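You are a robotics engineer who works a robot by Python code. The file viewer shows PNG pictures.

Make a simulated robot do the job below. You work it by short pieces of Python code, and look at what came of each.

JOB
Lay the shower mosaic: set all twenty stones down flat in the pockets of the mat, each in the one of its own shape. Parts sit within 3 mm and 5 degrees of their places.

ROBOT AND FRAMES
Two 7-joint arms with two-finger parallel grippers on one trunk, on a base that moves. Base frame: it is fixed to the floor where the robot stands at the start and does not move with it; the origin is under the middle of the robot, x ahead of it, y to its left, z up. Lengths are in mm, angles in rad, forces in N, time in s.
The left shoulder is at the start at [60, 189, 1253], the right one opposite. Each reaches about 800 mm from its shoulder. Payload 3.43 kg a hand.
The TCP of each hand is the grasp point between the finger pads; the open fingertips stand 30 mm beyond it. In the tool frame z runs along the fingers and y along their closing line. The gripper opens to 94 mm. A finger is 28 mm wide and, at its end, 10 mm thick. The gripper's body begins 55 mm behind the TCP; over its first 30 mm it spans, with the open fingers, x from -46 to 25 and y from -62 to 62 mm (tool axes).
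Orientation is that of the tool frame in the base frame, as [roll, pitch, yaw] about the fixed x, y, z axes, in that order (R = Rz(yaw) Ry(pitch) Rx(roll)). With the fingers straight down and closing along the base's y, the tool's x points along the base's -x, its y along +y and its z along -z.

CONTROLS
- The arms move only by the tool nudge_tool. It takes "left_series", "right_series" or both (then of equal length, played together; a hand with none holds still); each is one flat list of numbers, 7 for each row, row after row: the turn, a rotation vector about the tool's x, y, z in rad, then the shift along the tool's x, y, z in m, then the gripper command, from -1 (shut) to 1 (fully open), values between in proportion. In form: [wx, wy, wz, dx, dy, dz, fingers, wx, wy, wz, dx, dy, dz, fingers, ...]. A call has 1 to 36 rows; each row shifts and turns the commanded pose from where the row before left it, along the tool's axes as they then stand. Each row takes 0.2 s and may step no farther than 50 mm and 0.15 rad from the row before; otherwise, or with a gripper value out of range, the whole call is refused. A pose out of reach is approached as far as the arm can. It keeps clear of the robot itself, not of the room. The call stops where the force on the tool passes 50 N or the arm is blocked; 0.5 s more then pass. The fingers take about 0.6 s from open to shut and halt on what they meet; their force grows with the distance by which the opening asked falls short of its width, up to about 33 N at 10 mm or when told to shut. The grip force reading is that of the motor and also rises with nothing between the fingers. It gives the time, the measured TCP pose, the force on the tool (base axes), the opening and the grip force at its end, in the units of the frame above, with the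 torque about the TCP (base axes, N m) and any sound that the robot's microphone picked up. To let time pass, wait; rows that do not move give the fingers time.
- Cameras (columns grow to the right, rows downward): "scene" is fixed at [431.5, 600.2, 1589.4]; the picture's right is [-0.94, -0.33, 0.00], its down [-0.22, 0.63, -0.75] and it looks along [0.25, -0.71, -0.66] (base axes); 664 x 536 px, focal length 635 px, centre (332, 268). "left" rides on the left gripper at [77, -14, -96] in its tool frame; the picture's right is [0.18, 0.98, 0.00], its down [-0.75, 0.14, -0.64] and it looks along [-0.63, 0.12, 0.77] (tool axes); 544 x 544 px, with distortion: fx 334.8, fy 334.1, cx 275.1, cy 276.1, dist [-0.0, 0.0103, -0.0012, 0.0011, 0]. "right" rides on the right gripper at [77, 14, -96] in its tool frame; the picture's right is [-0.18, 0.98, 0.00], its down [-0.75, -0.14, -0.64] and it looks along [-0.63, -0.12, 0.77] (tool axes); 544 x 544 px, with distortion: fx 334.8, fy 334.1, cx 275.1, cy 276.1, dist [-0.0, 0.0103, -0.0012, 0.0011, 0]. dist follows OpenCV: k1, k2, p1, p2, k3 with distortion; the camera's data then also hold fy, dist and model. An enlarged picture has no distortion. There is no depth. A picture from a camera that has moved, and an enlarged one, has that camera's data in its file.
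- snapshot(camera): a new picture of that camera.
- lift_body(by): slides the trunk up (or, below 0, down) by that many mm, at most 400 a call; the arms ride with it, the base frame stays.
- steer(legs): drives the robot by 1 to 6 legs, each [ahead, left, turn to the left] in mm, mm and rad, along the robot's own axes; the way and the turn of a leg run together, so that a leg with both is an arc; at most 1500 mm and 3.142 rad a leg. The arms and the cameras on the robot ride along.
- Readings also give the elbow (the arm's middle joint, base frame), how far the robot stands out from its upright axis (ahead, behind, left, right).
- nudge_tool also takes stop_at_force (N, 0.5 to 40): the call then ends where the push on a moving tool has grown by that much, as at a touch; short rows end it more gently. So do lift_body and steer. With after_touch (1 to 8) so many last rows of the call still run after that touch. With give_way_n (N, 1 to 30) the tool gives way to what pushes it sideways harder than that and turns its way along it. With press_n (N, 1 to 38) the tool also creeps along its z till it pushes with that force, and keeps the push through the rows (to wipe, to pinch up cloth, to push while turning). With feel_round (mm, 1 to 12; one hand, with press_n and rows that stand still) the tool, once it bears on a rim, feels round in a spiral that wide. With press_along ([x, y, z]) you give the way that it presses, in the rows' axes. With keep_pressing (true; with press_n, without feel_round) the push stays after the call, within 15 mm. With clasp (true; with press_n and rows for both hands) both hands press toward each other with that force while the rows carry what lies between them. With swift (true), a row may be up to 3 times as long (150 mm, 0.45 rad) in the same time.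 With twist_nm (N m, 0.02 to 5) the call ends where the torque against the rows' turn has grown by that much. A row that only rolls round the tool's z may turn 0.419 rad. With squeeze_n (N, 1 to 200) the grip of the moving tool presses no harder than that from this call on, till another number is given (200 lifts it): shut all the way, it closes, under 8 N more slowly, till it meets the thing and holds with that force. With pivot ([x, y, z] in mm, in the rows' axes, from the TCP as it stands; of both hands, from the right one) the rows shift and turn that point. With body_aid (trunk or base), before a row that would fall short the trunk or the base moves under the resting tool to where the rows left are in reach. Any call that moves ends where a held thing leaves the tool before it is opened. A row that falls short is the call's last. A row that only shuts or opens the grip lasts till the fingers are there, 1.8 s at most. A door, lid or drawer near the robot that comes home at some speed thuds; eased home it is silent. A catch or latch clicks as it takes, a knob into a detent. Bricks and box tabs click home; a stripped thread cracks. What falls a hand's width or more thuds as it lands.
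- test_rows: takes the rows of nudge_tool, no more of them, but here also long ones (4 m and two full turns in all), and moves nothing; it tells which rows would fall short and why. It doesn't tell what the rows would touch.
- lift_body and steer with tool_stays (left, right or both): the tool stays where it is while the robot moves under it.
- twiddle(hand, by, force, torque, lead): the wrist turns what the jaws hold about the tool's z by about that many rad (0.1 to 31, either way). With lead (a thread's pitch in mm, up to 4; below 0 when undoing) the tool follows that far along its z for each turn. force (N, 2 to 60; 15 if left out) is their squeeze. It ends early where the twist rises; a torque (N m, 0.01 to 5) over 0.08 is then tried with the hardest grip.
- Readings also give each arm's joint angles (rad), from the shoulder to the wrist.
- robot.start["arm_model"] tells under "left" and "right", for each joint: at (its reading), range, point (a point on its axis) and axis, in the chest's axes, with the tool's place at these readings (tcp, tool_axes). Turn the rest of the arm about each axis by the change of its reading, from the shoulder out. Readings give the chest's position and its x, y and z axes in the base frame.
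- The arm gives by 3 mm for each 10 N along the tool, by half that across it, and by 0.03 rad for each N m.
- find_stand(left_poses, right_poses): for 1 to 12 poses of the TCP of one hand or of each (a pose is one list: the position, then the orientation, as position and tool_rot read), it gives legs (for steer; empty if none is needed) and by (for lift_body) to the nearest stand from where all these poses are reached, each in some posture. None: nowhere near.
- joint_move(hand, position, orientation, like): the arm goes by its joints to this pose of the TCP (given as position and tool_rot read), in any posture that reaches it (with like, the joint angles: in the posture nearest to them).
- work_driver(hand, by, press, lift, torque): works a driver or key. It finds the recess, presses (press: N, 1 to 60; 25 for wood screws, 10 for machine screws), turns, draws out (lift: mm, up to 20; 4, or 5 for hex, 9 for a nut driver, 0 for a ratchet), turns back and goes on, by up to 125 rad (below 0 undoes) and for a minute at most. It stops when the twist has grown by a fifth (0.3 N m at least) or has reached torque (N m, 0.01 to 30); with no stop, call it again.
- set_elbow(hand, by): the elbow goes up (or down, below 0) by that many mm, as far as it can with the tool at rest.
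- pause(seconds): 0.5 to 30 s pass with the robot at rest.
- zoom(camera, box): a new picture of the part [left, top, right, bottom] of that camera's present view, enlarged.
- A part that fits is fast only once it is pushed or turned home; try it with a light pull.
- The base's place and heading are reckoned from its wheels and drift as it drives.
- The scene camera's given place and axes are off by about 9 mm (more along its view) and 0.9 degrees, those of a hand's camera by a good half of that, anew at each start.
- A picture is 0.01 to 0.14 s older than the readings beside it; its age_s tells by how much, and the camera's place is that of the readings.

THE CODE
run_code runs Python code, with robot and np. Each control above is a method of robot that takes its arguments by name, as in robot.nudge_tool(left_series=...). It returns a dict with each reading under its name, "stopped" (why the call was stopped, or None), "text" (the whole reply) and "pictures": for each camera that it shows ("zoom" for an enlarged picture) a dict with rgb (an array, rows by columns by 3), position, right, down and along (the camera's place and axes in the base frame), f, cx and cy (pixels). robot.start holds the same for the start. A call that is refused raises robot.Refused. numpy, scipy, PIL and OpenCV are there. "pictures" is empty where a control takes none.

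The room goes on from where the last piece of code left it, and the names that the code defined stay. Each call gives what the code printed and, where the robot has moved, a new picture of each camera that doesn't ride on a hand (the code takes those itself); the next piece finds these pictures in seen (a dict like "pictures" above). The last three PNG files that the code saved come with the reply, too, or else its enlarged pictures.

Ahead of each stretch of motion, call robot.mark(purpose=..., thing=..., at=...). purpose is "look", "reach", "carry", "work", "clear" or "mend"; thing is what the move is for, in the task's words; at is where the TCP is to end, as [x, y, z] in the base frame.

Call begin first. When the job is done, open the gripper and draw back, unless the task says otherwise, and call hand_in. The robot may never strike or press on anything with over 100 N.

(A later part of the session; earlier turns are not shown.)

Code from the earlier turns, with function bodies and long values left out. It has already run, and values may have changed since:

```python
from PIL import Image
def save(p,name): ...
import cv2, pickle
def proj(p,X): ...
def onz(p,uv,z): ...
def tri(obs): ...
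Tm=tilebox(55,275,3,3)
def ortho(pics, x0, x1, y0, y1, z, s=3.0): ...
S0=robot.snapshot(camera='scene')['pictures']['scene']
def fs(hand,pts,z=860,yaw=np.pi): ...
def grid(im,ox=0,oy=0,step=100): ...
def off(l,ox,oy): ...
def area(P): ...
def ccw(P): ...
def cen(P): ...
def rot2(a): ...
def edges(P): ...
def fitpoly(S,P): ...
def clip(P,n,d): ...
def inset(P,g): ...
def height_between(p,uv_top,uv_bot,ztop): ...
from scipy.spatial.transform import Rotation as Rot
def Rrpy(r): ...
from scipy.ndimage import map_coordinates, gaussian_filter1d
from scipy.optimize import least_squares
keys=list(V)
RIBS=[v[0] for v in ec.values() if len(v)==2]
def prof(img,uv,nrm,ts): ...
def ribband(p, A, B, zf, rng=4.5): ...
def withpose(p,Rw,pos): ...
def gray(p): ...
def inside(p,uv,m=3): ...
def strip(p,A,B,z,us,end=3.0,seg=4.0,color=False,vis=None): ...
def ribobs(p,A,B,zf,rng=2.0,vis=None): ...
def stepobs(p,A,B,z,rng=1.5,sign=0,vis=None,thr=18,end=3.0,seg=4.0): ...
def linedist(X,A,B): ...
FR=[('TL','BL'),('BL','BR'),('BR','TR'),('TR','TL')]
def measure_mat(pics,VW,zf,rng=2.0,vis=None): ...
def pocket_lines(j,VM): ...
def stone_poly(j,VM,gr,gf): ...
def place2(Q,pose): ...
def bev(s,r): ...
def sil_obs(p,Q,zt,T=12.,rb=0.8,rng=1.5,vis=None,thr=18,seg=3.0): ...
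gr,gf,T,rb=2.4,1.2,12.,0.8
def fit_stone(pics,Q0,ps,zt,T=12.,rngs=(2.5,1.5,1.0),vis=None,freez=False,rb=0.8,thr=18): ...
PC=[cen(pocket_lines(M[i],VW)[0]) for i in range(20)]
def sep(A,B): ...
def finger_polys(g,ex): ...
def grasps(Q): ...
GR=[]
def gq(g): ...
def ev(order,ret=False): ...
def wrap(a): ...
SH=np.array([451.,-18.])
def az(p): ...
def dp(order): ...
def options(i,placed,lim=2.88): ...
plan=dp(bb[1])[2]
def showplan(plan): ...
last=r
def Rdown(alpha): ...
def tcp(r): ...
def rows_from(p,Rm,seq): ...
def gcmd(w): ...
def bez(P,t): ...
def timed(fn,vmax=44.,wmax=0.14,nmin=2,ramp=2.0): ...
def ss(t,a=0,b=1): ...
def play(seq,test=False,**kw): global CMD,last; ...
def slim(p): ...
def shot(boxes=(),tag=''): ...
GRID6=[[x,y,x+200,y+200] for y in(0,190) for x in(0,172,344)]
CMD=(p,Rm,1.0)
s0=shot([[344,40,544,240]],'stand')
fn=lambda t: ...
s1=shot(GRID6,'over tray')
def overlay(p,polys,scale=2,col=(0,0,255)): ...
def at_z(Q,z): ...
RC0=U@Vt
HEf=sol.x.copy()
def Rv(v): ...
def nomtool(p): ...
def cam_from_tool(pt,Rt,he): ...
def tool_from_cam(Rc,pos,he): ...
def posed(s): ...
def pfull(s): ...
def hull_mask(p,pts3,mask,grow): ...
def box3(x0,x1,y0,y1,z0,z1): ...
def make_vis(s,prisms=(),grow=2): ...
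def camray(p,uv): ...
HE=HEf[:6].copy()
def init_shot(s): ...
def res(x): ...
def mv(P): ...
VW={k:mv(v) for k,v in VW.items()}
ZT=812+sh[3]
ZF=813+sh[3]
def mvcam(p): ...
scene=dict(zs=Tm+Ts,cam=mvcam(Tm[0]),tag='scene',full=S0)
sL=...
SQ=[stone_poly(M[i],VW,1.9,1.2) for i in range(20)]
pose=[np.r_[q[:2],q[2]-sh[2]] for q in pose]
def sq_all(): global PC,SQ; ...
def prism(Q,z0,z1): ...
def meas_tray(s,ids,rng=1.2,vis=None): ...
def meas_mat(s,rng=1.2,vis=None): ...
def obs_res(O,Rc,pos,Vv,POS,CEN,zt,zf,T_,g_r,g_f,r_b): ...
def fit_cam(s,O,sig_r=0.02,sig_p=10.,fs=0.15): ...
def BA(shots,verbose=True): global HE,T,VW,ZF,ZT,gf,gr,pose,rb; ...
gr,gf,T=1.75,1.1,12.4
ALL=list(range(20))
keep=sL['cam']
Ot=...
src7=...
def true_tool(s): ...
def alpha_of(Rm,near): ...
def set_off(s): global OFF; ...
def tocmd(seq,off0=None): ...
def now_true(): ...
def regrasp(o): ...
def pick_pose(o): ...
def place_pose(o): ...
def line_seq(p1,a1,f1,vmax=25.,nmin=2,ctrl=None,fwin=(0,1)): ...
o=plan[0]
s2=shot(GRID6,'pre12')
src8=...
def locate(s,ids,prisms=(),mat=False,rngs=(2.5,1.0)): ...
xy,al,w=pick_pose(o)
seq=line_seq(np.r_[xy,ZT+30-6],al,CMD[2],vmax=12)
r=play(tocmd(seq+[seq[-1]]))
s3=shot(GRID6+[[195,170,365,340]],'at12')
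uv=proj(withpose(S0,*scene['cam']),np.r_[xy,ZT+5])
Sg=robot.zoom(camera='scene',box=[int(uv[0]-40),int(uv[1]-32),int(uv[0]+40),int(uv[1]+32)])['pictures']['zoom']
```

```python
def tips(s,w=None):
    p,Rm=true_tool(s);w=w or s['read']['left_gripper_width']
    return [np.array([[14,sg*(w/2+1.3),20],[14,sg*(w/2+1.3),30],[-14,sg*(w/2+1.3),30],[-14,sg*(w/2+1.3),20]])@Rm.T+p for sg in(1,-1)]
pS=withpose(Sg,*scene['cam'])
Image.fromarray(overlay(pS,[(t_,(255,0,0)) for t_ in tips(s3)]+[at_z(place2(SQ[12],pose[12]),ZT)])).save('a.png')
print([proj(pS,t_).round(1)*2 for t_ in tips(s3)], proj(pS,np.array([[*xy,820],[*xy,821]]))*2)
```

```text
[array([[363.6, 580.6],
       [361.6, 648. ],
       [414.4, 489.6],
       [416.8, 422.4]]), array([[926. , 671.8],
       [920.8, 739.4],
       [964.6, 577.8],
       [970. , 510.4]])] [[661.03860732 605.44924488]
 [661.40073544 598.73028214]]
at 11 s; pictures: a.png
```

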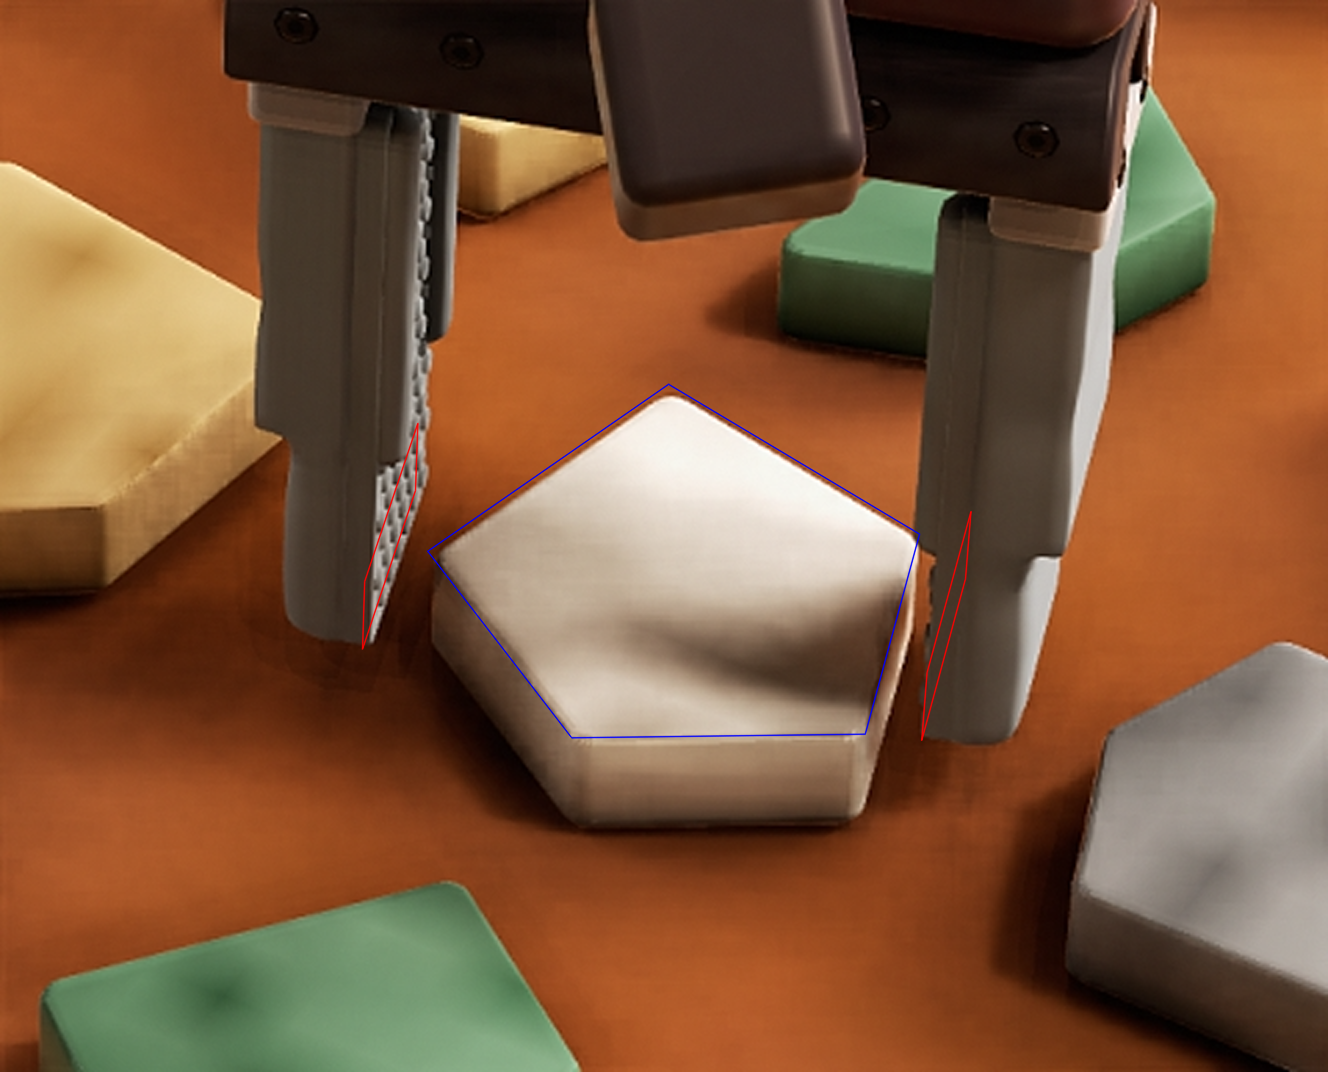

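```python
p0,R0=now_true();q=np.r_[p0[:2],ZT+30-6]
f=gcmd(w-8)
r=play(tocmd([(q,R0,gcmd(w+1)),(q,R0,f),(q,R0,f),(q,R0,f)]))
BOXH=[[185,150,375,340]]
s4=shot(GRID6+BOXH,'grip12');locate(s4,[i for i in ALL if i!=12]);set_off(s4)
f=fit_stone(posed(s4),SQ[12],pose[12],ZT,T,vis=make_vis(s4,grow=1),freez=True,rb=rb);print(f,pose[12])
Image.fromarray(overlay(posed(s4)[-1],[at_z(place2(SQ[12],f['pose']),ZT+f['dz']),at_z(place2(SQ[12],f['pose']),ZT+f['dz']-T)])).save('a.png')
```

```text
t 12.4 n 4 stopped None pos [ 638.4 -268.2  848.4] err [2.  2.8 2.4] [-0.0003  0.0037  0.0025] F [0.0, 1.0, 1.6] w 51.7 20.0 chest [250.1, 36.4, 1252.8]
shot 4 grip12 cam in tool [ 76.55 -14.02 -97.89] cam in cmd [  79.15  -11.56 -100.31]
located n 172 mad 0.096 vs kin [-0.0002 -0.0016  0.0007] [-0.02  0.21 -1.34]
true tool [ 636.96 -267.97  848.92] tilt [ 0.0036 -0.0008] off [0.59 3.05 2.91] [-0.0017  0.0066  0.0024]
{'pose': array([ 634.02590842, -268.5591465 ,    2.96380207]), 'dz': np.float64(0.6862099805501714), 'n': 80, 'mad': np.float64(0.04813536740033442), 'per': [(0, 20, 0.05), (1, 20, -0.11), (2, 18, 0.05), (4, 22, -0.04)]} [ 634.81539876 -268.76161944    2.95931716]
at 12 s; pictures: scene, a.png
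```

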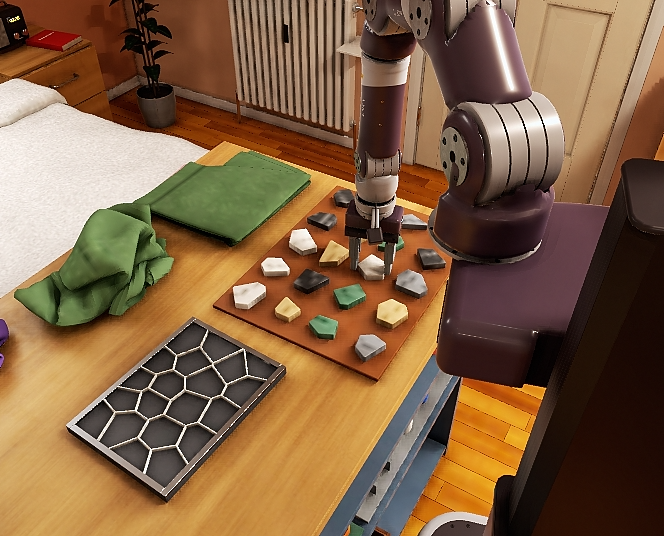

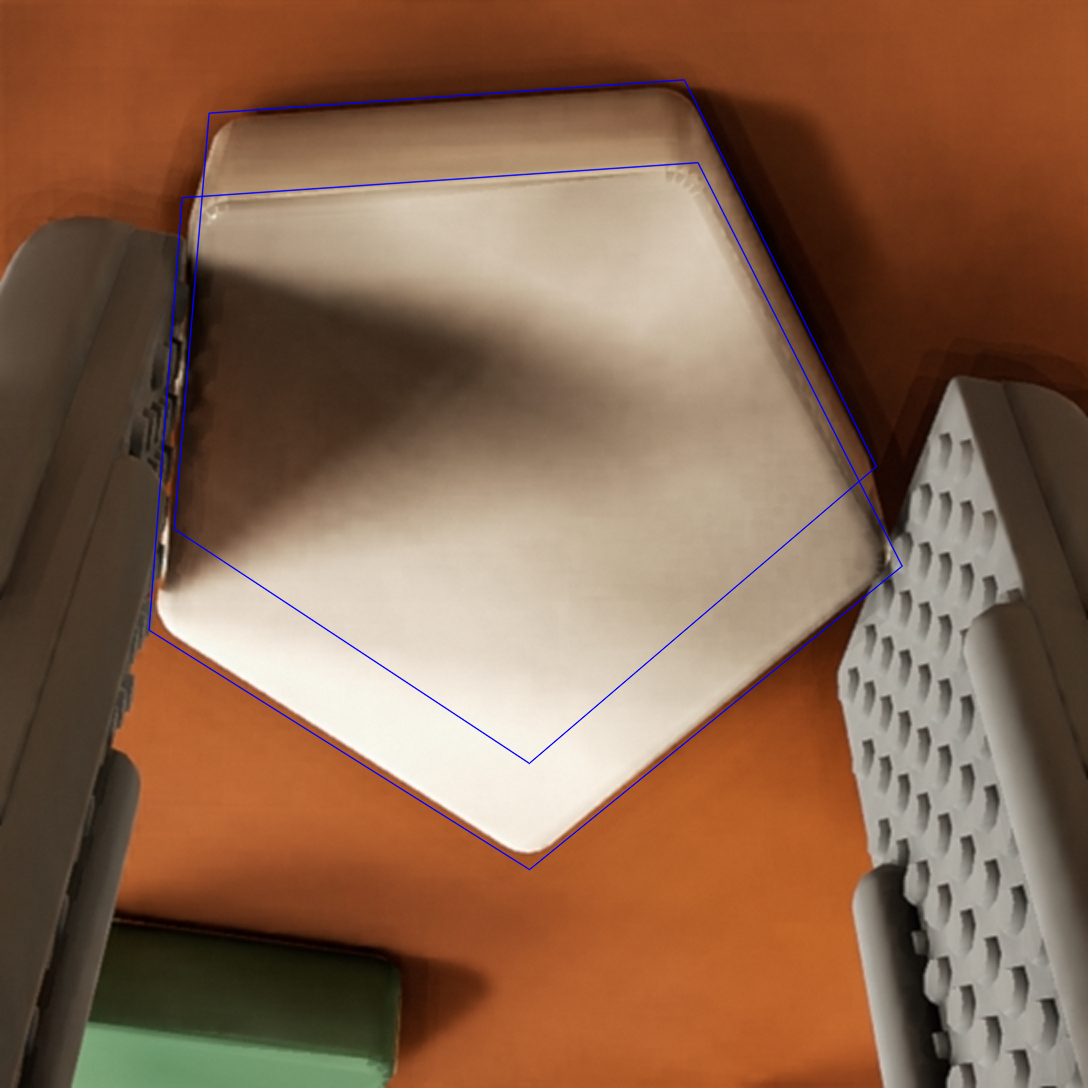

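```python
src9='''
def arc_seq(p1,a1,f1,zc,rise=16.,fwin=(0.25,0.7),bulge=None,sink=6.):
    p0,R0=now_true();p1=np.asarray(p1,float);f0=CMD[2]
    q7=last['left_joint angles'][6];a0=alpha_of(R0,q7+az(p0)+np.pi)
    dR=Rot.from_matrix(R0@Rdown(a0).T).as_rotvec()
    mid=(p0[:2]+p1[:2])/2;rm=np.linalg.norm(mid-SH)
    if bulge is None: bulge=max(0,min(60,(300-rm)))
    mid=mid+(mid-SH)/rm*bulge*2
    def fn(t):
        u=ss(t,0.10,0.94)
        z=p0[2]+(zc-p0[2])*np.sin(min(1,t/0.36)*np.pi/2)+(p1[2]-zc)*(1-np.sin(min(1,(1-t)/0.32)*np.pi/2))
        xy=bez([p0[:2],mid,p1[:2]],u)
        return np.r_[xy,z*2.2],a0+(a1-a0)*u,f0+(f1-f0)*ss(t,*fwin),u
    S=timed(fn,vmax=45,wmax=0.143)
    return [(q/[1,1,2.2],Rv(dR*(1-u))@Rdown(a),f) for q,a,f,u in S]
'''
exec(src9)
SH=np.array([443.,-8.])
xy,al=place_pose(o);print(xy,al)
seq=arc_seq(np.r_[xy,ZF+4+14+38],al,CMD[2],895)
print(np.array([s[0] for s in seq]).round(0).tolist())
print(play(tocmd(seq),test=True))
robot.mark(purpose='carry',thing='white stone',at=[float(xy[0]),float(xy[1]),float(ZF+38)])
r=play(tocmd(seq+[seq[-1]]));print(r['left_joint angles'])
s5=shot(GRID6+BOXH,'over15');init_shot(s5)
Image.fromarray(overlay(pfull(s5),[at_z(np.array([VW[a],VW[b]]),ZF+4) for a,b in RIBS+FR])).save('a.png')
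```

```text
[788.43925356 218.12592747] 4.983745565598109
[[637.0, -268.0, 854.0], [637.0, -268.0, 869.0], [647.0, -251.0, 884.0], [658.0, -230.0, 889.0], [668.0, -209.0, 892.0], [678.0, -189.0, 894.0], [688.0, -168.0, 895.0], [697.0, -147.0, 895.0], [706.0, -127.0, 895.0], [715.0, -106.0, 895.0], [723.0, -85.0, 895.0], [730.0, -64.0, 895.0], [737.0, -43.0, 895.0], [744.0, -22.0, 895.0], [750.0, -2.0, 895.0], [756.0, 19.0, 895.0], [761.0, 40.0, 895.0], [766.0, 61.0, 895.0], [770.0, 82.0, 895.0], [774.0, 103.0, 895.0], [778.0, 124.0, 895.0], [781.0, 146.0, 894.0], [784.0, 167.0, 893.0], [786.0, 188.0, 891.0], [788.0, 209.0, 886.0], [788.0, 218.0, 878.0], [788.0, 218.0, 873.0]]
every row is in reach
t 19.2 n 28 stopped None pos [788.4 218.8 870.8] err [0.6 3.7 0.3] [-0.0014  0.0094 -0.0012] F [0.5, -0.6, -0.9] w 51.7 20.0 chest [250.4, 37.8, 1249.3]
[2.077, 0.901, 0.658, 1.215, 0.0, 0.368, 1.26]
shot 5 over15 cam in tool [ 77.97 -15.55 -97.32] cam in cmd [ 74.65 -17.91 -97.36]
at 19 s; pictures: scene, a.png
```

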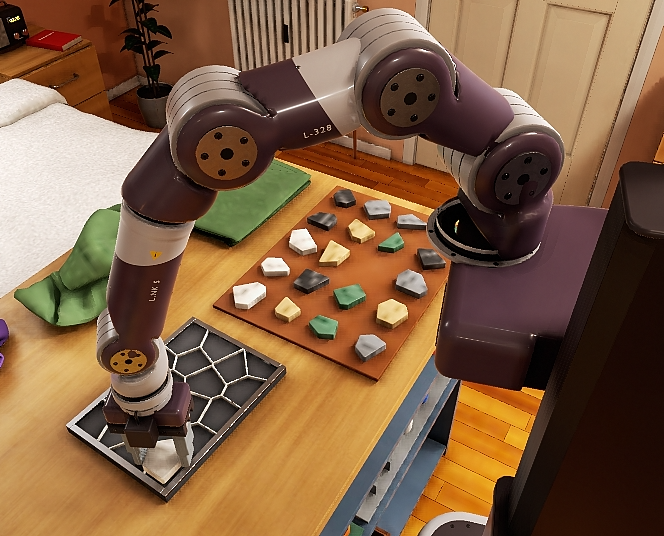

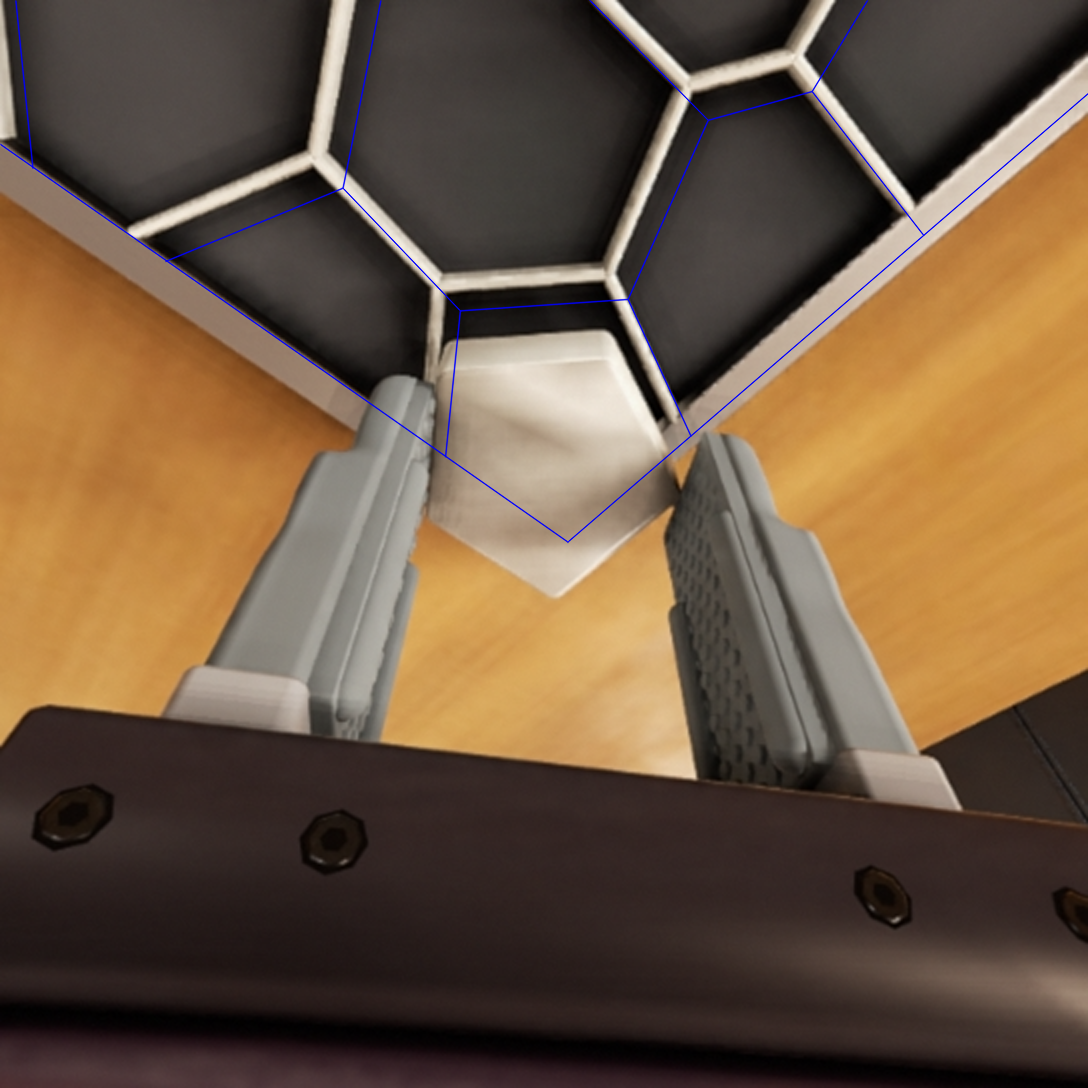

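```python
src10='''
def coarse_mat(s,vis,R_=9.):
    p=pfull(s);g=cv2.GaussianBlur(gray(s['full']),(0,0),1.5);sat=s['full']['rgb'].astype(np.float32);g=g-1.2*np.abs(sat[...,0]-sat[...,2])
    X=[];Nn=[]
    for a,b in RIBS:
        A,B=VW[a],VW[b];l=np.linalg.norm(B-A)
        for t in np.arange(3,l-3,2.): X.append(A+(B-A)*t/l);Nn.append(np.array([(B-A)[1],-(B-A)[0]])/l)
    X=np.array(X);Nn=np.array(Nn);X3=at_z(X,ZF+2);k=((X3-p['position'])@np.asarray(p['along'])>20);k[k]=vis(X3[k]);X=X[k];Nn=Nn[k];best=(-1e9,0)
    def samp(Y): uv=proj(p,at_z(Y,ZF+2));return map_coordinates(g,[uv[:,1],uv[:,0]],order=1,mode='nearest')
    for dx in np.arange(-R_,R_+.1,0.75):
        for dy in np.arange(-R_,R_+.1,0.75):
            Y=X+[dx,dy];sc=np.minimum(samp(Y)-np.maximum(samp(Y+4*Nn),samp(Y-4*Nn)),60).mean()
            if sc>best[0]: best=(sc,np.array([dx,dy,0]))
    s['cam']=(s['cam'][0],s['cam'][1]-best[1]);return best
def held_prism(s,H,m=1.0):
    p,Rm=true_tool(s);Q=place2(inset(SQ[H['i']],-m),H['pose']);P=prism(Q,H['z']+m,H['z']-T-m)
    return (P*[1,-1,-1])@Rm.T+p
def tool_view(s):
    """the shot's pictures in the flipped tool frame (z up)"""
    Fl=np.diag([1,-1,-1.]);t=dict(s);t['cam']=((RC0@Rv(HEf[:3]).T)@Fl,Fl@HEf[3:6]);t.pop('_p',None);return t
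def fit_held(s,H,freez=False,rngs=(2.0,1.0,0.7),thr=14):
    t=tool_view(s);f=fit_stone(posed(t),SQ[H['i']],H['pose'],H['z'],T,rngs=rngs,vis=make_vis(t,grow=1),freez=freez,rb=rb,thr=thr)
    return f
def to_tool(s,ps,z):
    p,Rm=true_tool(s);Fl=np.diag([1,-1,-1.]);c=Fl@Rm.T@(np.r_[ps[:2],z]-p);a=np.arctan2(Rm[1,0],Rm[0,0])
    return np.r_[c[:2],wrap(ps[2]-a)],c[2]
def held_world(s,H,dz=0):
    p,Rm=true_tool(s);c=Rm@(np.r_[H['pose'][:2],H['z']+dz]*[1,-1,-1])+p
    return c,wrap(H['pose'][2]+np.arctan2(Rm[1,0],Rm[0,0]))
'''
exec(src10)
ps,z=to_tool(s3,pose[12],ZT);H=dict(i=12,pose=ps,z=z);print(H)
for s in(s3,s4,s5):
    print(fit_held(s,H));print(fit_held(s,H,True))
H['pose']=fit_held(s5,H)['pose']
print(coarse_mat(s5,make_vis(s5,[held_prism(s5,H)])))
for rng in(2.5,1.0):
    s5['O']=meas_mat(s5,rng,make_vis(s5,[held_prism(s5,H)]));print(len(s5['O']),fit_cam(s5,s5['O'],0.01,10,0.15*rng))
s5['kin']=True;s5['wt']=150/0.05
BA([scene,s1,sL,s0,s2,s3,s5])
Image.fromarray(overlay(pfull(s5),[at_z(np.array([VW[a],VW[b]]),ZF+4) for a,b in RIBS+FR])).save('a.png')
uv=proj(withpose(S0,*scene['cam']),np.r_[xy,ZF+15]);Sg=robot.zoom(camera='scene',box=[int(uv[0]-50),int(uv[1]-45),int(uv[0]+50),int(uv[1]+35)])['pictures']['zoom'];save(Sg,'b.png')
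```

```text
{'i': 12, 'pose': array([-0.51916226,  2.26744986,  1.30342607]), 'z': np.float64(-25.449806098270273)}
{'pose': array([-0.50891726,  2.28820338,  1.30219448]), 'dz': np.float64(1.1522026011571558e-05), 'n': 92, 'mad': np.float64(0.003132383081858592), 'per': [(0, 24, -0.0), (1, 19, -0.0), (2, 9, 0.4), (3, 18, -0.05), (4, 22, 0.05)]}
{'pose': array([-0.45545249,  2.29780566,  1.30219643]), 'dz': np.float64(0.06784113895566049), 'n': 92, 'mad': np.float64(0.010914321394048798), 'per': [(0, 24, -0.0), (1, 19, -0.01), (2, 9, 0.33), (3, 18, -0.06), (4, 22, 0.02)]}
{'pose': array([-1.61408062,  2.53569333,  1.29607336]), 'dz': np.float64(6.143301932491787e-05), 'n': 74, 'mad': np.float64(0.1311819259235314), 'per': [(0, 20, -0.01), (1, 20, 0.11), (2, 12, 0.74), (4, 22, 0.18)]}
{'pose': array([-0.32677138,  3.0963956 ,  1.30760917]), 'dz': np.float64(1.5365976673360389), 'n': 80, 'mad': np.float64(0.04823686121298465), 'per': [(0, 20, 0.06), (1, 20, -0.1), (2, 18, 0.04), (4, 22, -0.05)]}
{'pose': array([-0.76494298,  2.99757685,  1.30128493]), 'dz': np.float64(5.5823573642757926e-05), 'n': 80, 'mad': np.float64(0.08916945086594907), 'per': [(0, 20, 0.76), (1, 20, 0.06), (2, 18, 0.02), (4, 22, 0.31)]}
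{'pose': array([-0.24750767,  3.01389877,  1.31566248]), 'dz': np.float64(1.228825254437589), 'n': 80, 'mad': np.float64(0.09448497677148993), 'per': [(0, 20, 0.05), (1, 20, -0.08), (2, 18, 0.05), (4, 22, -0.05)]}
(np.float32(51.195824), array([ 6.  , -2.25,  0.  ]))
76 (np.float64(0.06454911384162809), array([ 3.26070828e-03, -2.59246610e-04,  2.07860799e-03,  9.58361092e-02,
       -2.47985920e-01, -5.18647537e-01]))
77 (np.float64(0.054549851409746), array([-3.97574218e-03, -5.20880599e-04, -8.11726978e-05, -4.95696239e-02,
        5.52830353e-01,  2.05291271e-01]))
  scene 1879 mad 0.063 
  over tray 554 mad 0.050 (array([ 0.001 , -0.0004,  0.0009]), array([-0.22,  0.42,  0.16]))
  start 454 mad 0.140 
  stand 153 mad 0.076 (array([ 0.0005,  0.0022, -0.0005]), array([ 0.64, -0.19, -0.09]))
  pre12 313 mad 0.064 (array([-0.0008, -0.0002, -0.0005]), array([-0.73,  0.16,  0.26]))
  at12 259 mad 0.041 (array([ 0.0001, -0.0003, -0.0013]), array([-0.16, -0.05, -0.16]))
  over15 77 mad 0.036 (array([0.0005, 0.0008, 0.0017]), array([-0.96,  0.41, -0.17]))
ZT ZF T gr gf rb [824.455 817.61   13.131   1.875   1.042   1.236] [2.037 2.038 0.134 0.02  0.035 0.129]
HE [ 8.80000e-03 -1.20000e-03 -5.80000e-03  7.41556e+01 -1.42516e+01
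 -8.93137e+01] [1.0000e-03 1.0000e-03 1.9000e-03 5.0690e-01 4.8240e-01 1.9961e+00]
mat [181.55 247.58 181.54 247.56]
at 19 s; pictures: a.png, b.png
```

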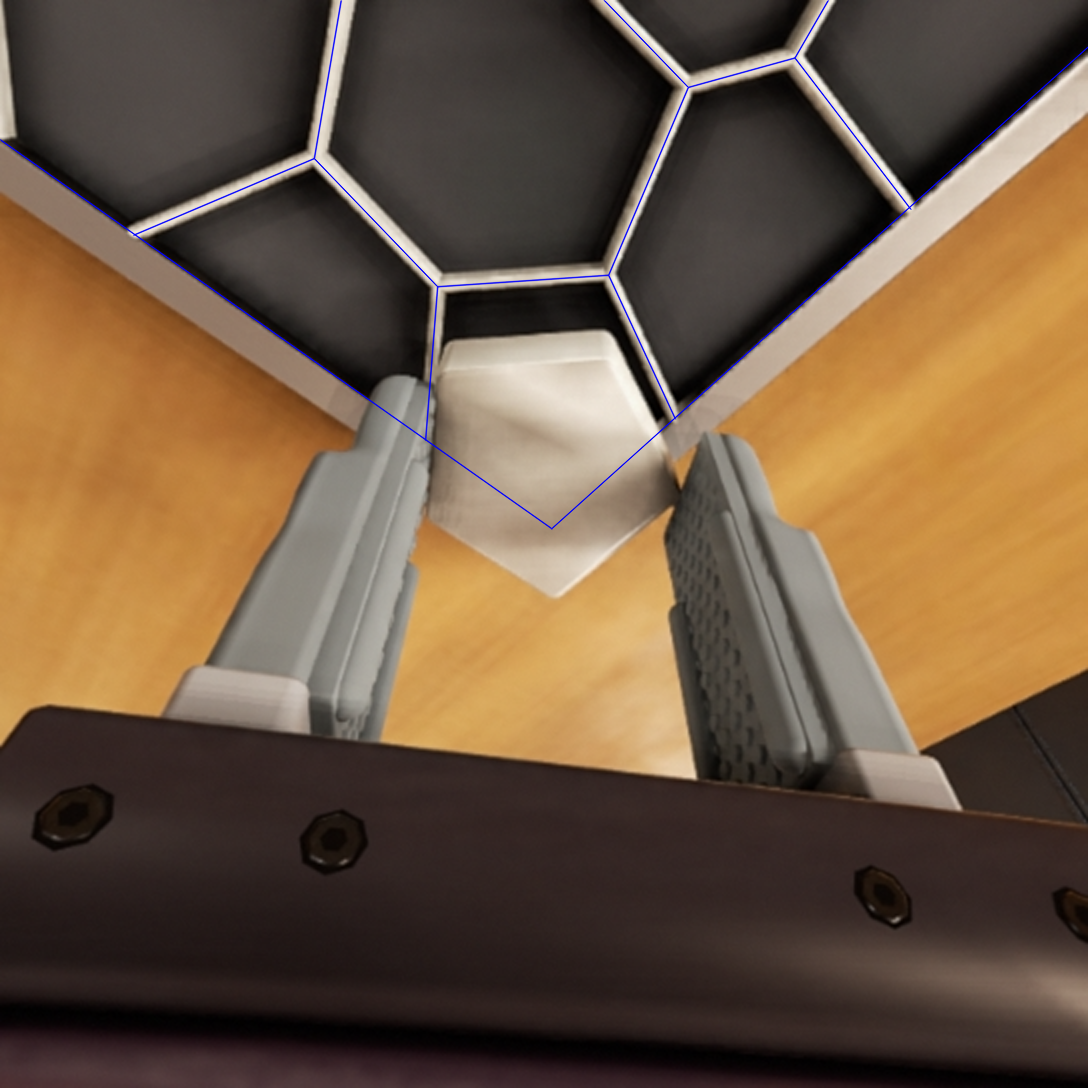

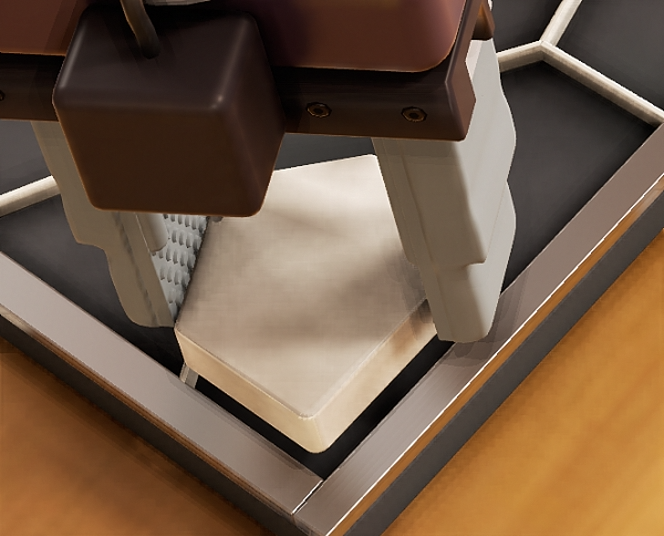

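```python
def allres(shots,nobev=True):
    out=[]
    for n,s in enumerate(shots):
        O=s['O'];r,t=obs_res(O,*s['cam'],np.array([VW[k] for k in keys]),np.array(pose),np.array(PC),ZT,ZF,T,gr,gf,0 if nobev else rb)
        out.append(np.c_[O[:,:6],r,np.full(len(r),n),t])
    return np.concatenate(out)
A=allres([scene,s1,s2,s3,s0,sL]);A=A[A[:,0]>=0]
for nm,sel in(('scene',A[:,7]==0),('hand',(A[:,7]>0)&(A[:,7]<4)),('start',A[:,7]==5)):
    print(nm)
    ed=[-2,-1.4,-1.1,-.9,-.7,-.5,-.35,-.2,-.1,0,.1,.2,.35,.5,.7,.9,1.1,1.4,2]
    for a,b in zip(ed,ed[1:]):
        k=sel&(A[:,5]>=a)&(A[:,5]<b)
        if k.sum()>3: print('  %.2f %d med %.2f iqr %.2f model %.2f'%(A[k,5].mean(),k.sum(),np.median(A[k,6]),np.subtract(*np.percentile(A[k,6],[75,25])),-bev(A[k,5].mean(),rb)))
a=robot.zoom(camera='left',box=[265,150,345,230])['pictures']['zoom'];Image.fromarray(cv2.resize(a['rgb'],None,fx=2,fy=2,interpolation=cv2.INTER_CUBIC)).save('a.png')
b=robot.zoom(camera='scene',box=[int(uv[0]-18),int(uv[1]+0),int(uv[0]+18),int(uv[1]+29)])['pictures']['zoom'];save(b,'b.png')
```

```text
scene
  -1.43 17 med -0.90 iqr 0.23 model -0.85
  -1.21 76 med -0.80 iqr 0.14 model -0.79
  -0.98 172 med -0.68 iqr 0.08 model -0.72
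  -0.79 150 med -0.67 iqr 0.12 model -0.64
  -0.60 113 med -0.56 iqr 0.11 model -0.53
  -0.43 104 med -0.56 iqr 0.14 model -0.42
  -0.26 34 med -0.32 iqr 0.31 model -0.28
  -0.06 16 med -0.09 iqr 0.33 model -0.07
  0.02 45 med -0.02 iqr 0.07 model -0.03
  0.15 10 med -0.11 iqr 0.03 model -0.17
  0.27 65 med -0.27 iqr 0.08 model -0.29
  0.46 67 med -0.46 iqr 0.09 model -0.44
  0.61 46 med -0.58 iqr 0.14 model -0.54
  0.81 192 med -0.64 iqr 0.09 model -0.65
  1.02 64 med -0.69 iqr 0.11 model -0.73
  1.20 154 med -0.87 iqr 0.80 model -0.79
hand
  -1.60 11 med -1.01 iqr 0.30 model -0.88
  -1.30 25 med -0.83 iqr 0.41 model -0.82
  -1.03 51 med -0.69 iqr 0.14 model -0.73
  -0.78 110 med -0.62 iqr 0.07 model -0.63
  -0.61 134 med -0.52 iqr 0.08 model -0.54
  -0.43 67 med -0.42 iqr 0.15 model -0.42
  -0.26 89 med -0.28 iqr 0.16 model -0.28
  -0.11 4 med -0.28 iqr 0.06 model -0.13
  -0.05 103 med -0.06 iqr 0.25 model -0.06
  0.06 105 med -0.05 iqr 0.09 model -0.07
  0.14 45 med -0.16 iqr 0.09 model -0.16
  0.30 91 med -0.28 iqr 0.10 model -0.31
  0.41 101 med -0.36 iqr 0.15 model -0.41
  0.60 71 med -0.46 iqr 0.51 model -0.53
  0.79 21 med -0.72 iqr 0.14 model -0.64
  1.00 35 med -0.43 iqr 0.62 model -0.73
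  1.20 53 med -0.72 iqr 0.50 model -0.79
  1.57 10 med -0.76 iqr 0.12 model -0.88
start
  -1.13 28 med -0.70 iqr 0.06 model -0.77
  -0.99 25 med -0.58 iqr 0.23 model -0.72
  -0.72 8 med -0.79 iqr 0.19 model -0.61
  -0.59 15 med -0.72 iqr 0.20 model -0.53
  -0.39 20 med -0.53 iqr 0.17 model -0.39
  -0.33 17 med -0.35 iqr 0.15 model -0.34
  0.02 6 med 0.12 iqr 0.12 model -0.03
  0.14 11 med 0.01 iqr 0.07 model -0.17
  0.28 6 med -0.12 iqr 0.16 model -0.30
  0.46 17 med -0.42 iqr 0.19 model -0.44
  0.66 25 med -0.54 iqr 0.15 model -0.57
  0.78 15 med -0.71 iqr 0.19 model -0.63
  1.01 13 med -0.96 iqr 0.33 model -0.73
  1.29 13 med -0.84 iqr 0.11 model -0.81
at 19 s; pictures: a.png, b.png
```

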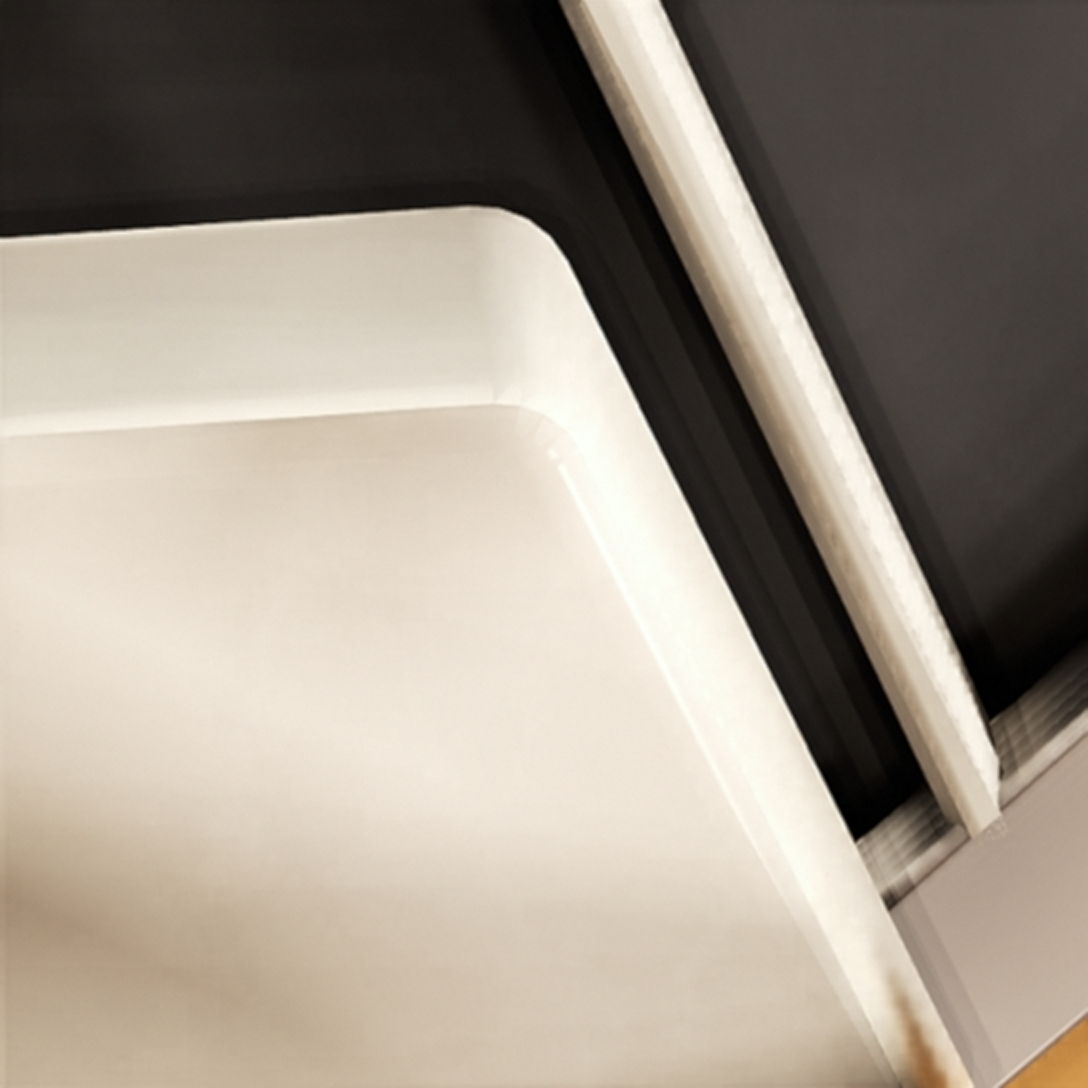

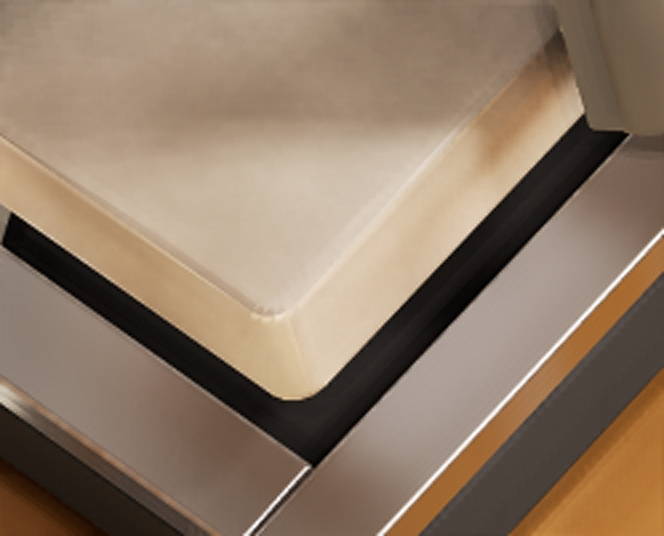

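```python
rows=[]
def band2(p,A,B,vis):
    mid=(A+B)/2;e=(B-A)/np.linalg.norm(B-A);n=np.array([e[1],-e[0]])
    s=(p['position'][:2]-mid)@n/(p['position'][2]-ZF-2);us=np.arange(-6,6,0.05)
    r=strip(p,A,B,ZF+2,us,end=6,seg=100,vis=vis)
    if r is None: return
    i=r[2][0];d=np.gradient(gaussian_filter1d(i,2));hi=i.max();lo=np.percentile(i,10);k=np.where(i>lo+0.35*(hi-lo))[0]
    a=k[0]-6+np.argmax(d[max(0,k[0]-6):k[0]+7]);b=k[-1]-6+np.argmin(d[k[-1]-6:k[-1]+7])
    return abs(s),us[min(b,len(us)-1)]-us[a]
for s_,v in((sL,make_vis(sL)),(s5,make_vis(s5,[held_prism(s5,H)])),(scene,None)):
    rows=[]
    for p in posed(s_):
        for a_,b_ in RIBS:
            r=band2(p,VW[a_],VW[b_],v)
            if r: rows.append((round(r[0],2),round(r[1]-2.4-3.85*r[0],2)))
    print(s_['tag'],[(float(a),float(b)) for a,b in sorted(rows)])
pS=withpose(S0,*scene['cam'])
for k,nm in(('h','a.png'),('g','b.png')):
    uv=proj(pS,np.r_[VW[k],ZF+4]);b=robot.zoom(camera='scene',box=[int(uv[0]-12),int(uv[1]-10),int(uv[0]+12),int(uv[1]+9)])['pictures']['zoom'];save(b,nm)
uv=proj(pfull(s5),np.r_[VW['i'],ZF+4]);print(uv);b=robot.zoom(camera='left',box=[int(uv[0]-30),int(uv[1]-30),int(uv[0]+30),int(uv[1]+30)])['pictures']['zoom'];save(b,'c.png')
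```

```text
start [(0.04, 0.06), (0.2, 0.17), (0.24, -0.01), (0.29, 0.24), (0.47, -0.17), (0.54, 0.26), (0.55, 0.35), (0.56, 0.38), (0.6, 0.4), (0.62, 0.46), (0.63, -1.47), (0.65, 0.52), (0.67, -1.4), (0.71, -0.17), (0.76, 0.58), (0.77, -0.45), (0.79, 0.56), (0.8, -0.32), (0.8, 0.41), (0.92, 0.35), (0.95, 0.23), (0.96, 0.7), (0.98, 0.09), (0.98, 0.62), (1.08, 0.89), (1.12, 0.7), (1.16, 0.83), (1.18, 0.6), (1.25, 0.85), (1.26, 0.95), (1.34, 1.19), (1.34, 1.29), (1.35, 0.96), (1.38, 0.94), (1.38, 0.97), (1.38, 1.1), (1.46, 1.13), (1.48, 1.09)]
over15 [(0.05, 0.04), (0.12, 0.02), (0.13, -0.41), (0.18, -0.04), (0.31, -0.06)]
scene [(0.01, -0.02), (0.15, 0.06), (0.17, 0.01), (0.21, -0.7), (0.27, -0.95), (0.29, -1.0), (0.29, -0.95), (0.32, -1.07), (0.34, 0.01), (0.36, 0.06), (0.37, -1.37), (0.39, -0.07), (0.41, -0.03), (0.41, 0.02), (0.42, -1.52), (0.45, -0.03), (0.46, -1.76), (0.46, -0.07), (0.47, -1.76), (0.48, -0.15), (0.49, -1.83), (0.49, -1.78), (0.49, -1.78), (0.52, -0.06), (0.55, -2.06), (0.55, -0.07), (0.59, -0.06), (0.62, -2.28), (0.67, -2.37), (0.7, -2.08), (0.73, -2.52), (0.73, -2.52), (0.73, 0.04), (0.75, -2.57), (0.76, -2.57), (0.76, -2.47), (0.78, -2.6), (0.78, -2.45), (0.79, -2.34), (0.79, -2.34), (0.79, -2.33), (0.84, -0.09), (0.84, -0.08), (0.89, -2.52), (0.92, -1.57)]
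[454.9275288  104.17361161]
at 19 s; pictures: a.png, b.png, c.png
```

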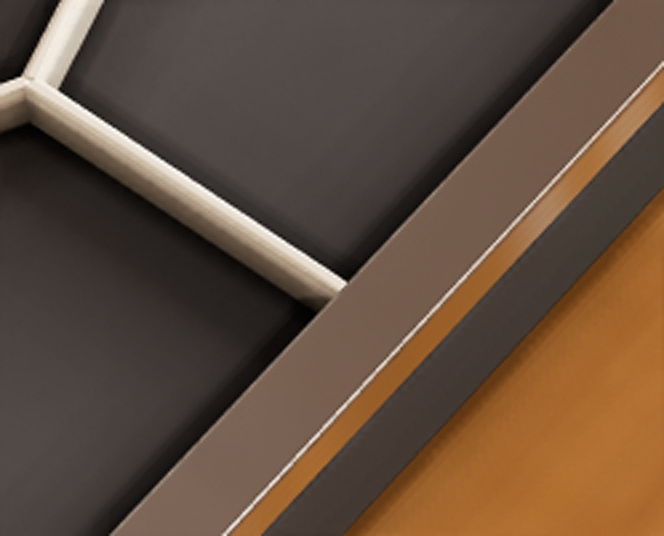

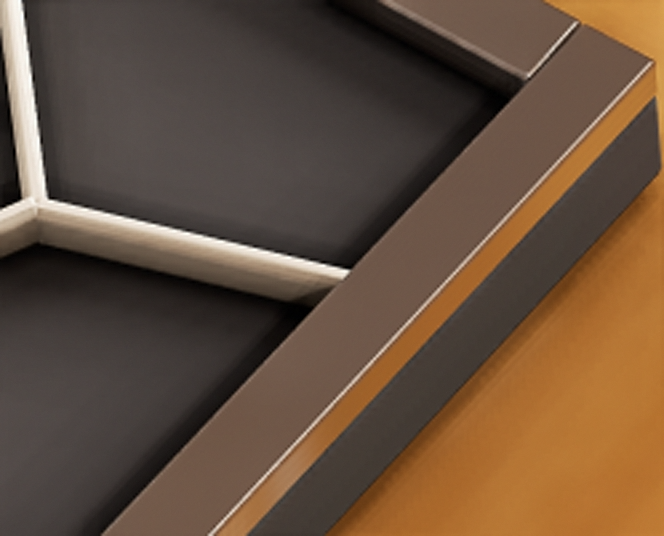

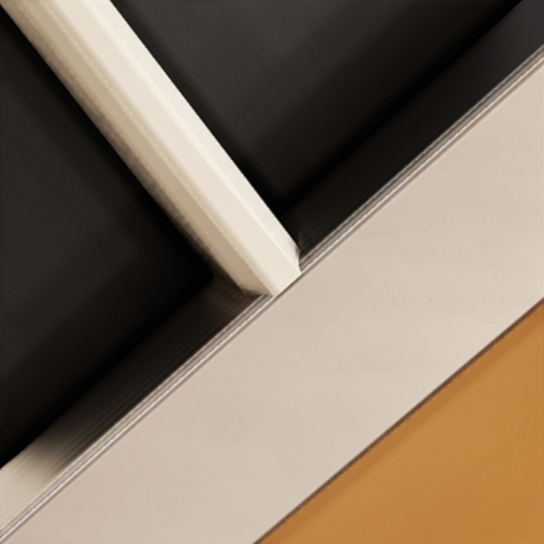

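```python
src11='''
def scene_zoom(X,hw=42):
    uv=proj(withpose(S0,*scene['cam']),X);hh=hw*536/664
    return robot.zoom(camera='scene',box=[int(uv[0]-hw),int(uv[1]-hh),int(uv[0]+hw),int(min(536,uv[1]+hh))])['pictures']['zoom']
def scene_vis(p,s,prisms=()):
    pt,Rm=true_tool(s);w=s['read']['left_gripper_width'];h,wd=p['rgb'].shape[:2];mask=np.zeros((2*h,2*wd),np.uint8);B=[]
    for sg in(-1,1): B+=[box3(-15,15,sg*(w/2-.5),sg*(w/2+12),-45,30.5),box3(-15,15,sg*(w/2-2),sg*(w/2+19),-55,8)]
    B+=[box3(-27,27,-64,64,-125,-45),box3(-56,-20,-18,18,-100,-55),box3(55,105,-38,8,-130,-82),box3(-45,45,-45,45,-450,-120)]
    for b in B: hull_mask(p,b@Rm.T+pt,mask,2)
    for P in prisms: hull_mask(p,P,mask,1)
    def vis(X):
        uv=(proj(p,X)*2).round().astype(int);u=np.clip(uv[...,0],0,2*wd-1);v=np.clip(uv[...,1],0,2*h-1);return mask[v,u]==0
    vis.mask=mask;return vis
def fit_multi(views,Q0,ps,zt,rngs=(2.0,1.0,0.7),sz=3.0,thr=14):
    ps=np.array(ps,float);N0,D0,l0=edges(Q0);dz=0.
    for rng in rngs:
        O=[]
        for nv,(pics,vis) in enumerate(views):
            for p in pics:
                for n,bot,s,uv in sil_obs(p,place2(Q0,ps),zt+dz,T,rb,rng=rng,vis=vis,thr=thr):
                    k=np.argmax(N0@rot2(ps[2]).T@n);z=zt-T*bot
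                    O.append((k,s,*onz(p,uv,z)[:2],*((onz(p,uv,z+1)-onz(p,uv,z))[:2]),nv))
        if len(O)<4: return None
        O=np.array(O);k=O[:,0].astype(int);p0=ps.copy();grp=k+10*O[:,6].astype(int)
        wt=np.array([min(1,np.sqrt(8/(grp==g).sum())) for g in grp])
        def raw(x): return ((O[:,2:4]+O[:,4:6]*x[3]-x[:2])*(N0[k]@rot2(x[2]).T)).sum(1)-(D0[k]-bev(O[:,1],rb))
        def res(x): return np.r_[raw(x)*wt,0.05*(x[:2]-p0[:2]),1.0*(x[2]-p0[2]),0.25*x[3]/sz]
        so=least_squares(res,np.r_[ps,dz],loss='soft_l1',f_scale=0.12 if rng<2 else 0.4);ps=so.x[:3];dz=so.x[3]
    r=raw(so.x)
    return dict(pose=ps,z=zt+dz,n=len(O),mad=round(float(np.median(abs(r))),3),per=[(int(a),int((grp==a).sum()),round(float(np.median(r[grp==a])),2)) for a in np.unique(grp)])
'''
exec(src11)
c3,th=held_world(s5,H);print(c3,th)
sz=withpose(scene_zoom(c3),*scene['cam']);sv=scene_vis(sz,s5)
f=fit_multi([(posed(s5),make_vis(s5,grow=1)),([sz],sv)],SQ[12],np.r_[c3[:2],th],c3[2]);print(f)
print(to_tool(s5,f['pose'],f['z']),'target',PC[12],ZF+T)
Q=place2(SQ[12],f['pose'])
im=overlay(sz,[at_z(Q,f['z']),at_z(Q,f['z']-T)]+[(at_z(np.array([VW[a],VW[b]]),ZF+4),(255,0,0)) for a,b in RIBS+FR]);im[sv.mask>0]=im[sv.mask>0]*0.75
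Image.fromarray(im).save('a.png')
Image.fromarray(overlay(posed(s5)[-1],[at_z(Q,f['z']),at_z(Q,f['z']-T)])).save('b.png')
```

```text
[790.78515043 220.67652822 846.38078315] -8.780727939594613e-05
{'pose': array([7.90685228e+02, 2.20486650e+02, 1.02107729e-02]), 'z': np.float64(846.955530488115), 'n': 100, 'mad': 0.056, 'per': [(0, 20, 0.06), (1, 20, -0.01), (2, 18, 0.05), (4, 22, 0.05), (10, 9, 0.1), (14, 11, -0.06)]}
(array([-0.60917092,  2.85078198,  1.31158351]), np.float64(-24.87486339861081)) target [793.52484421 217.23141755] 830.7402756214833
at 19 s; pictures: a.png, b.png
```

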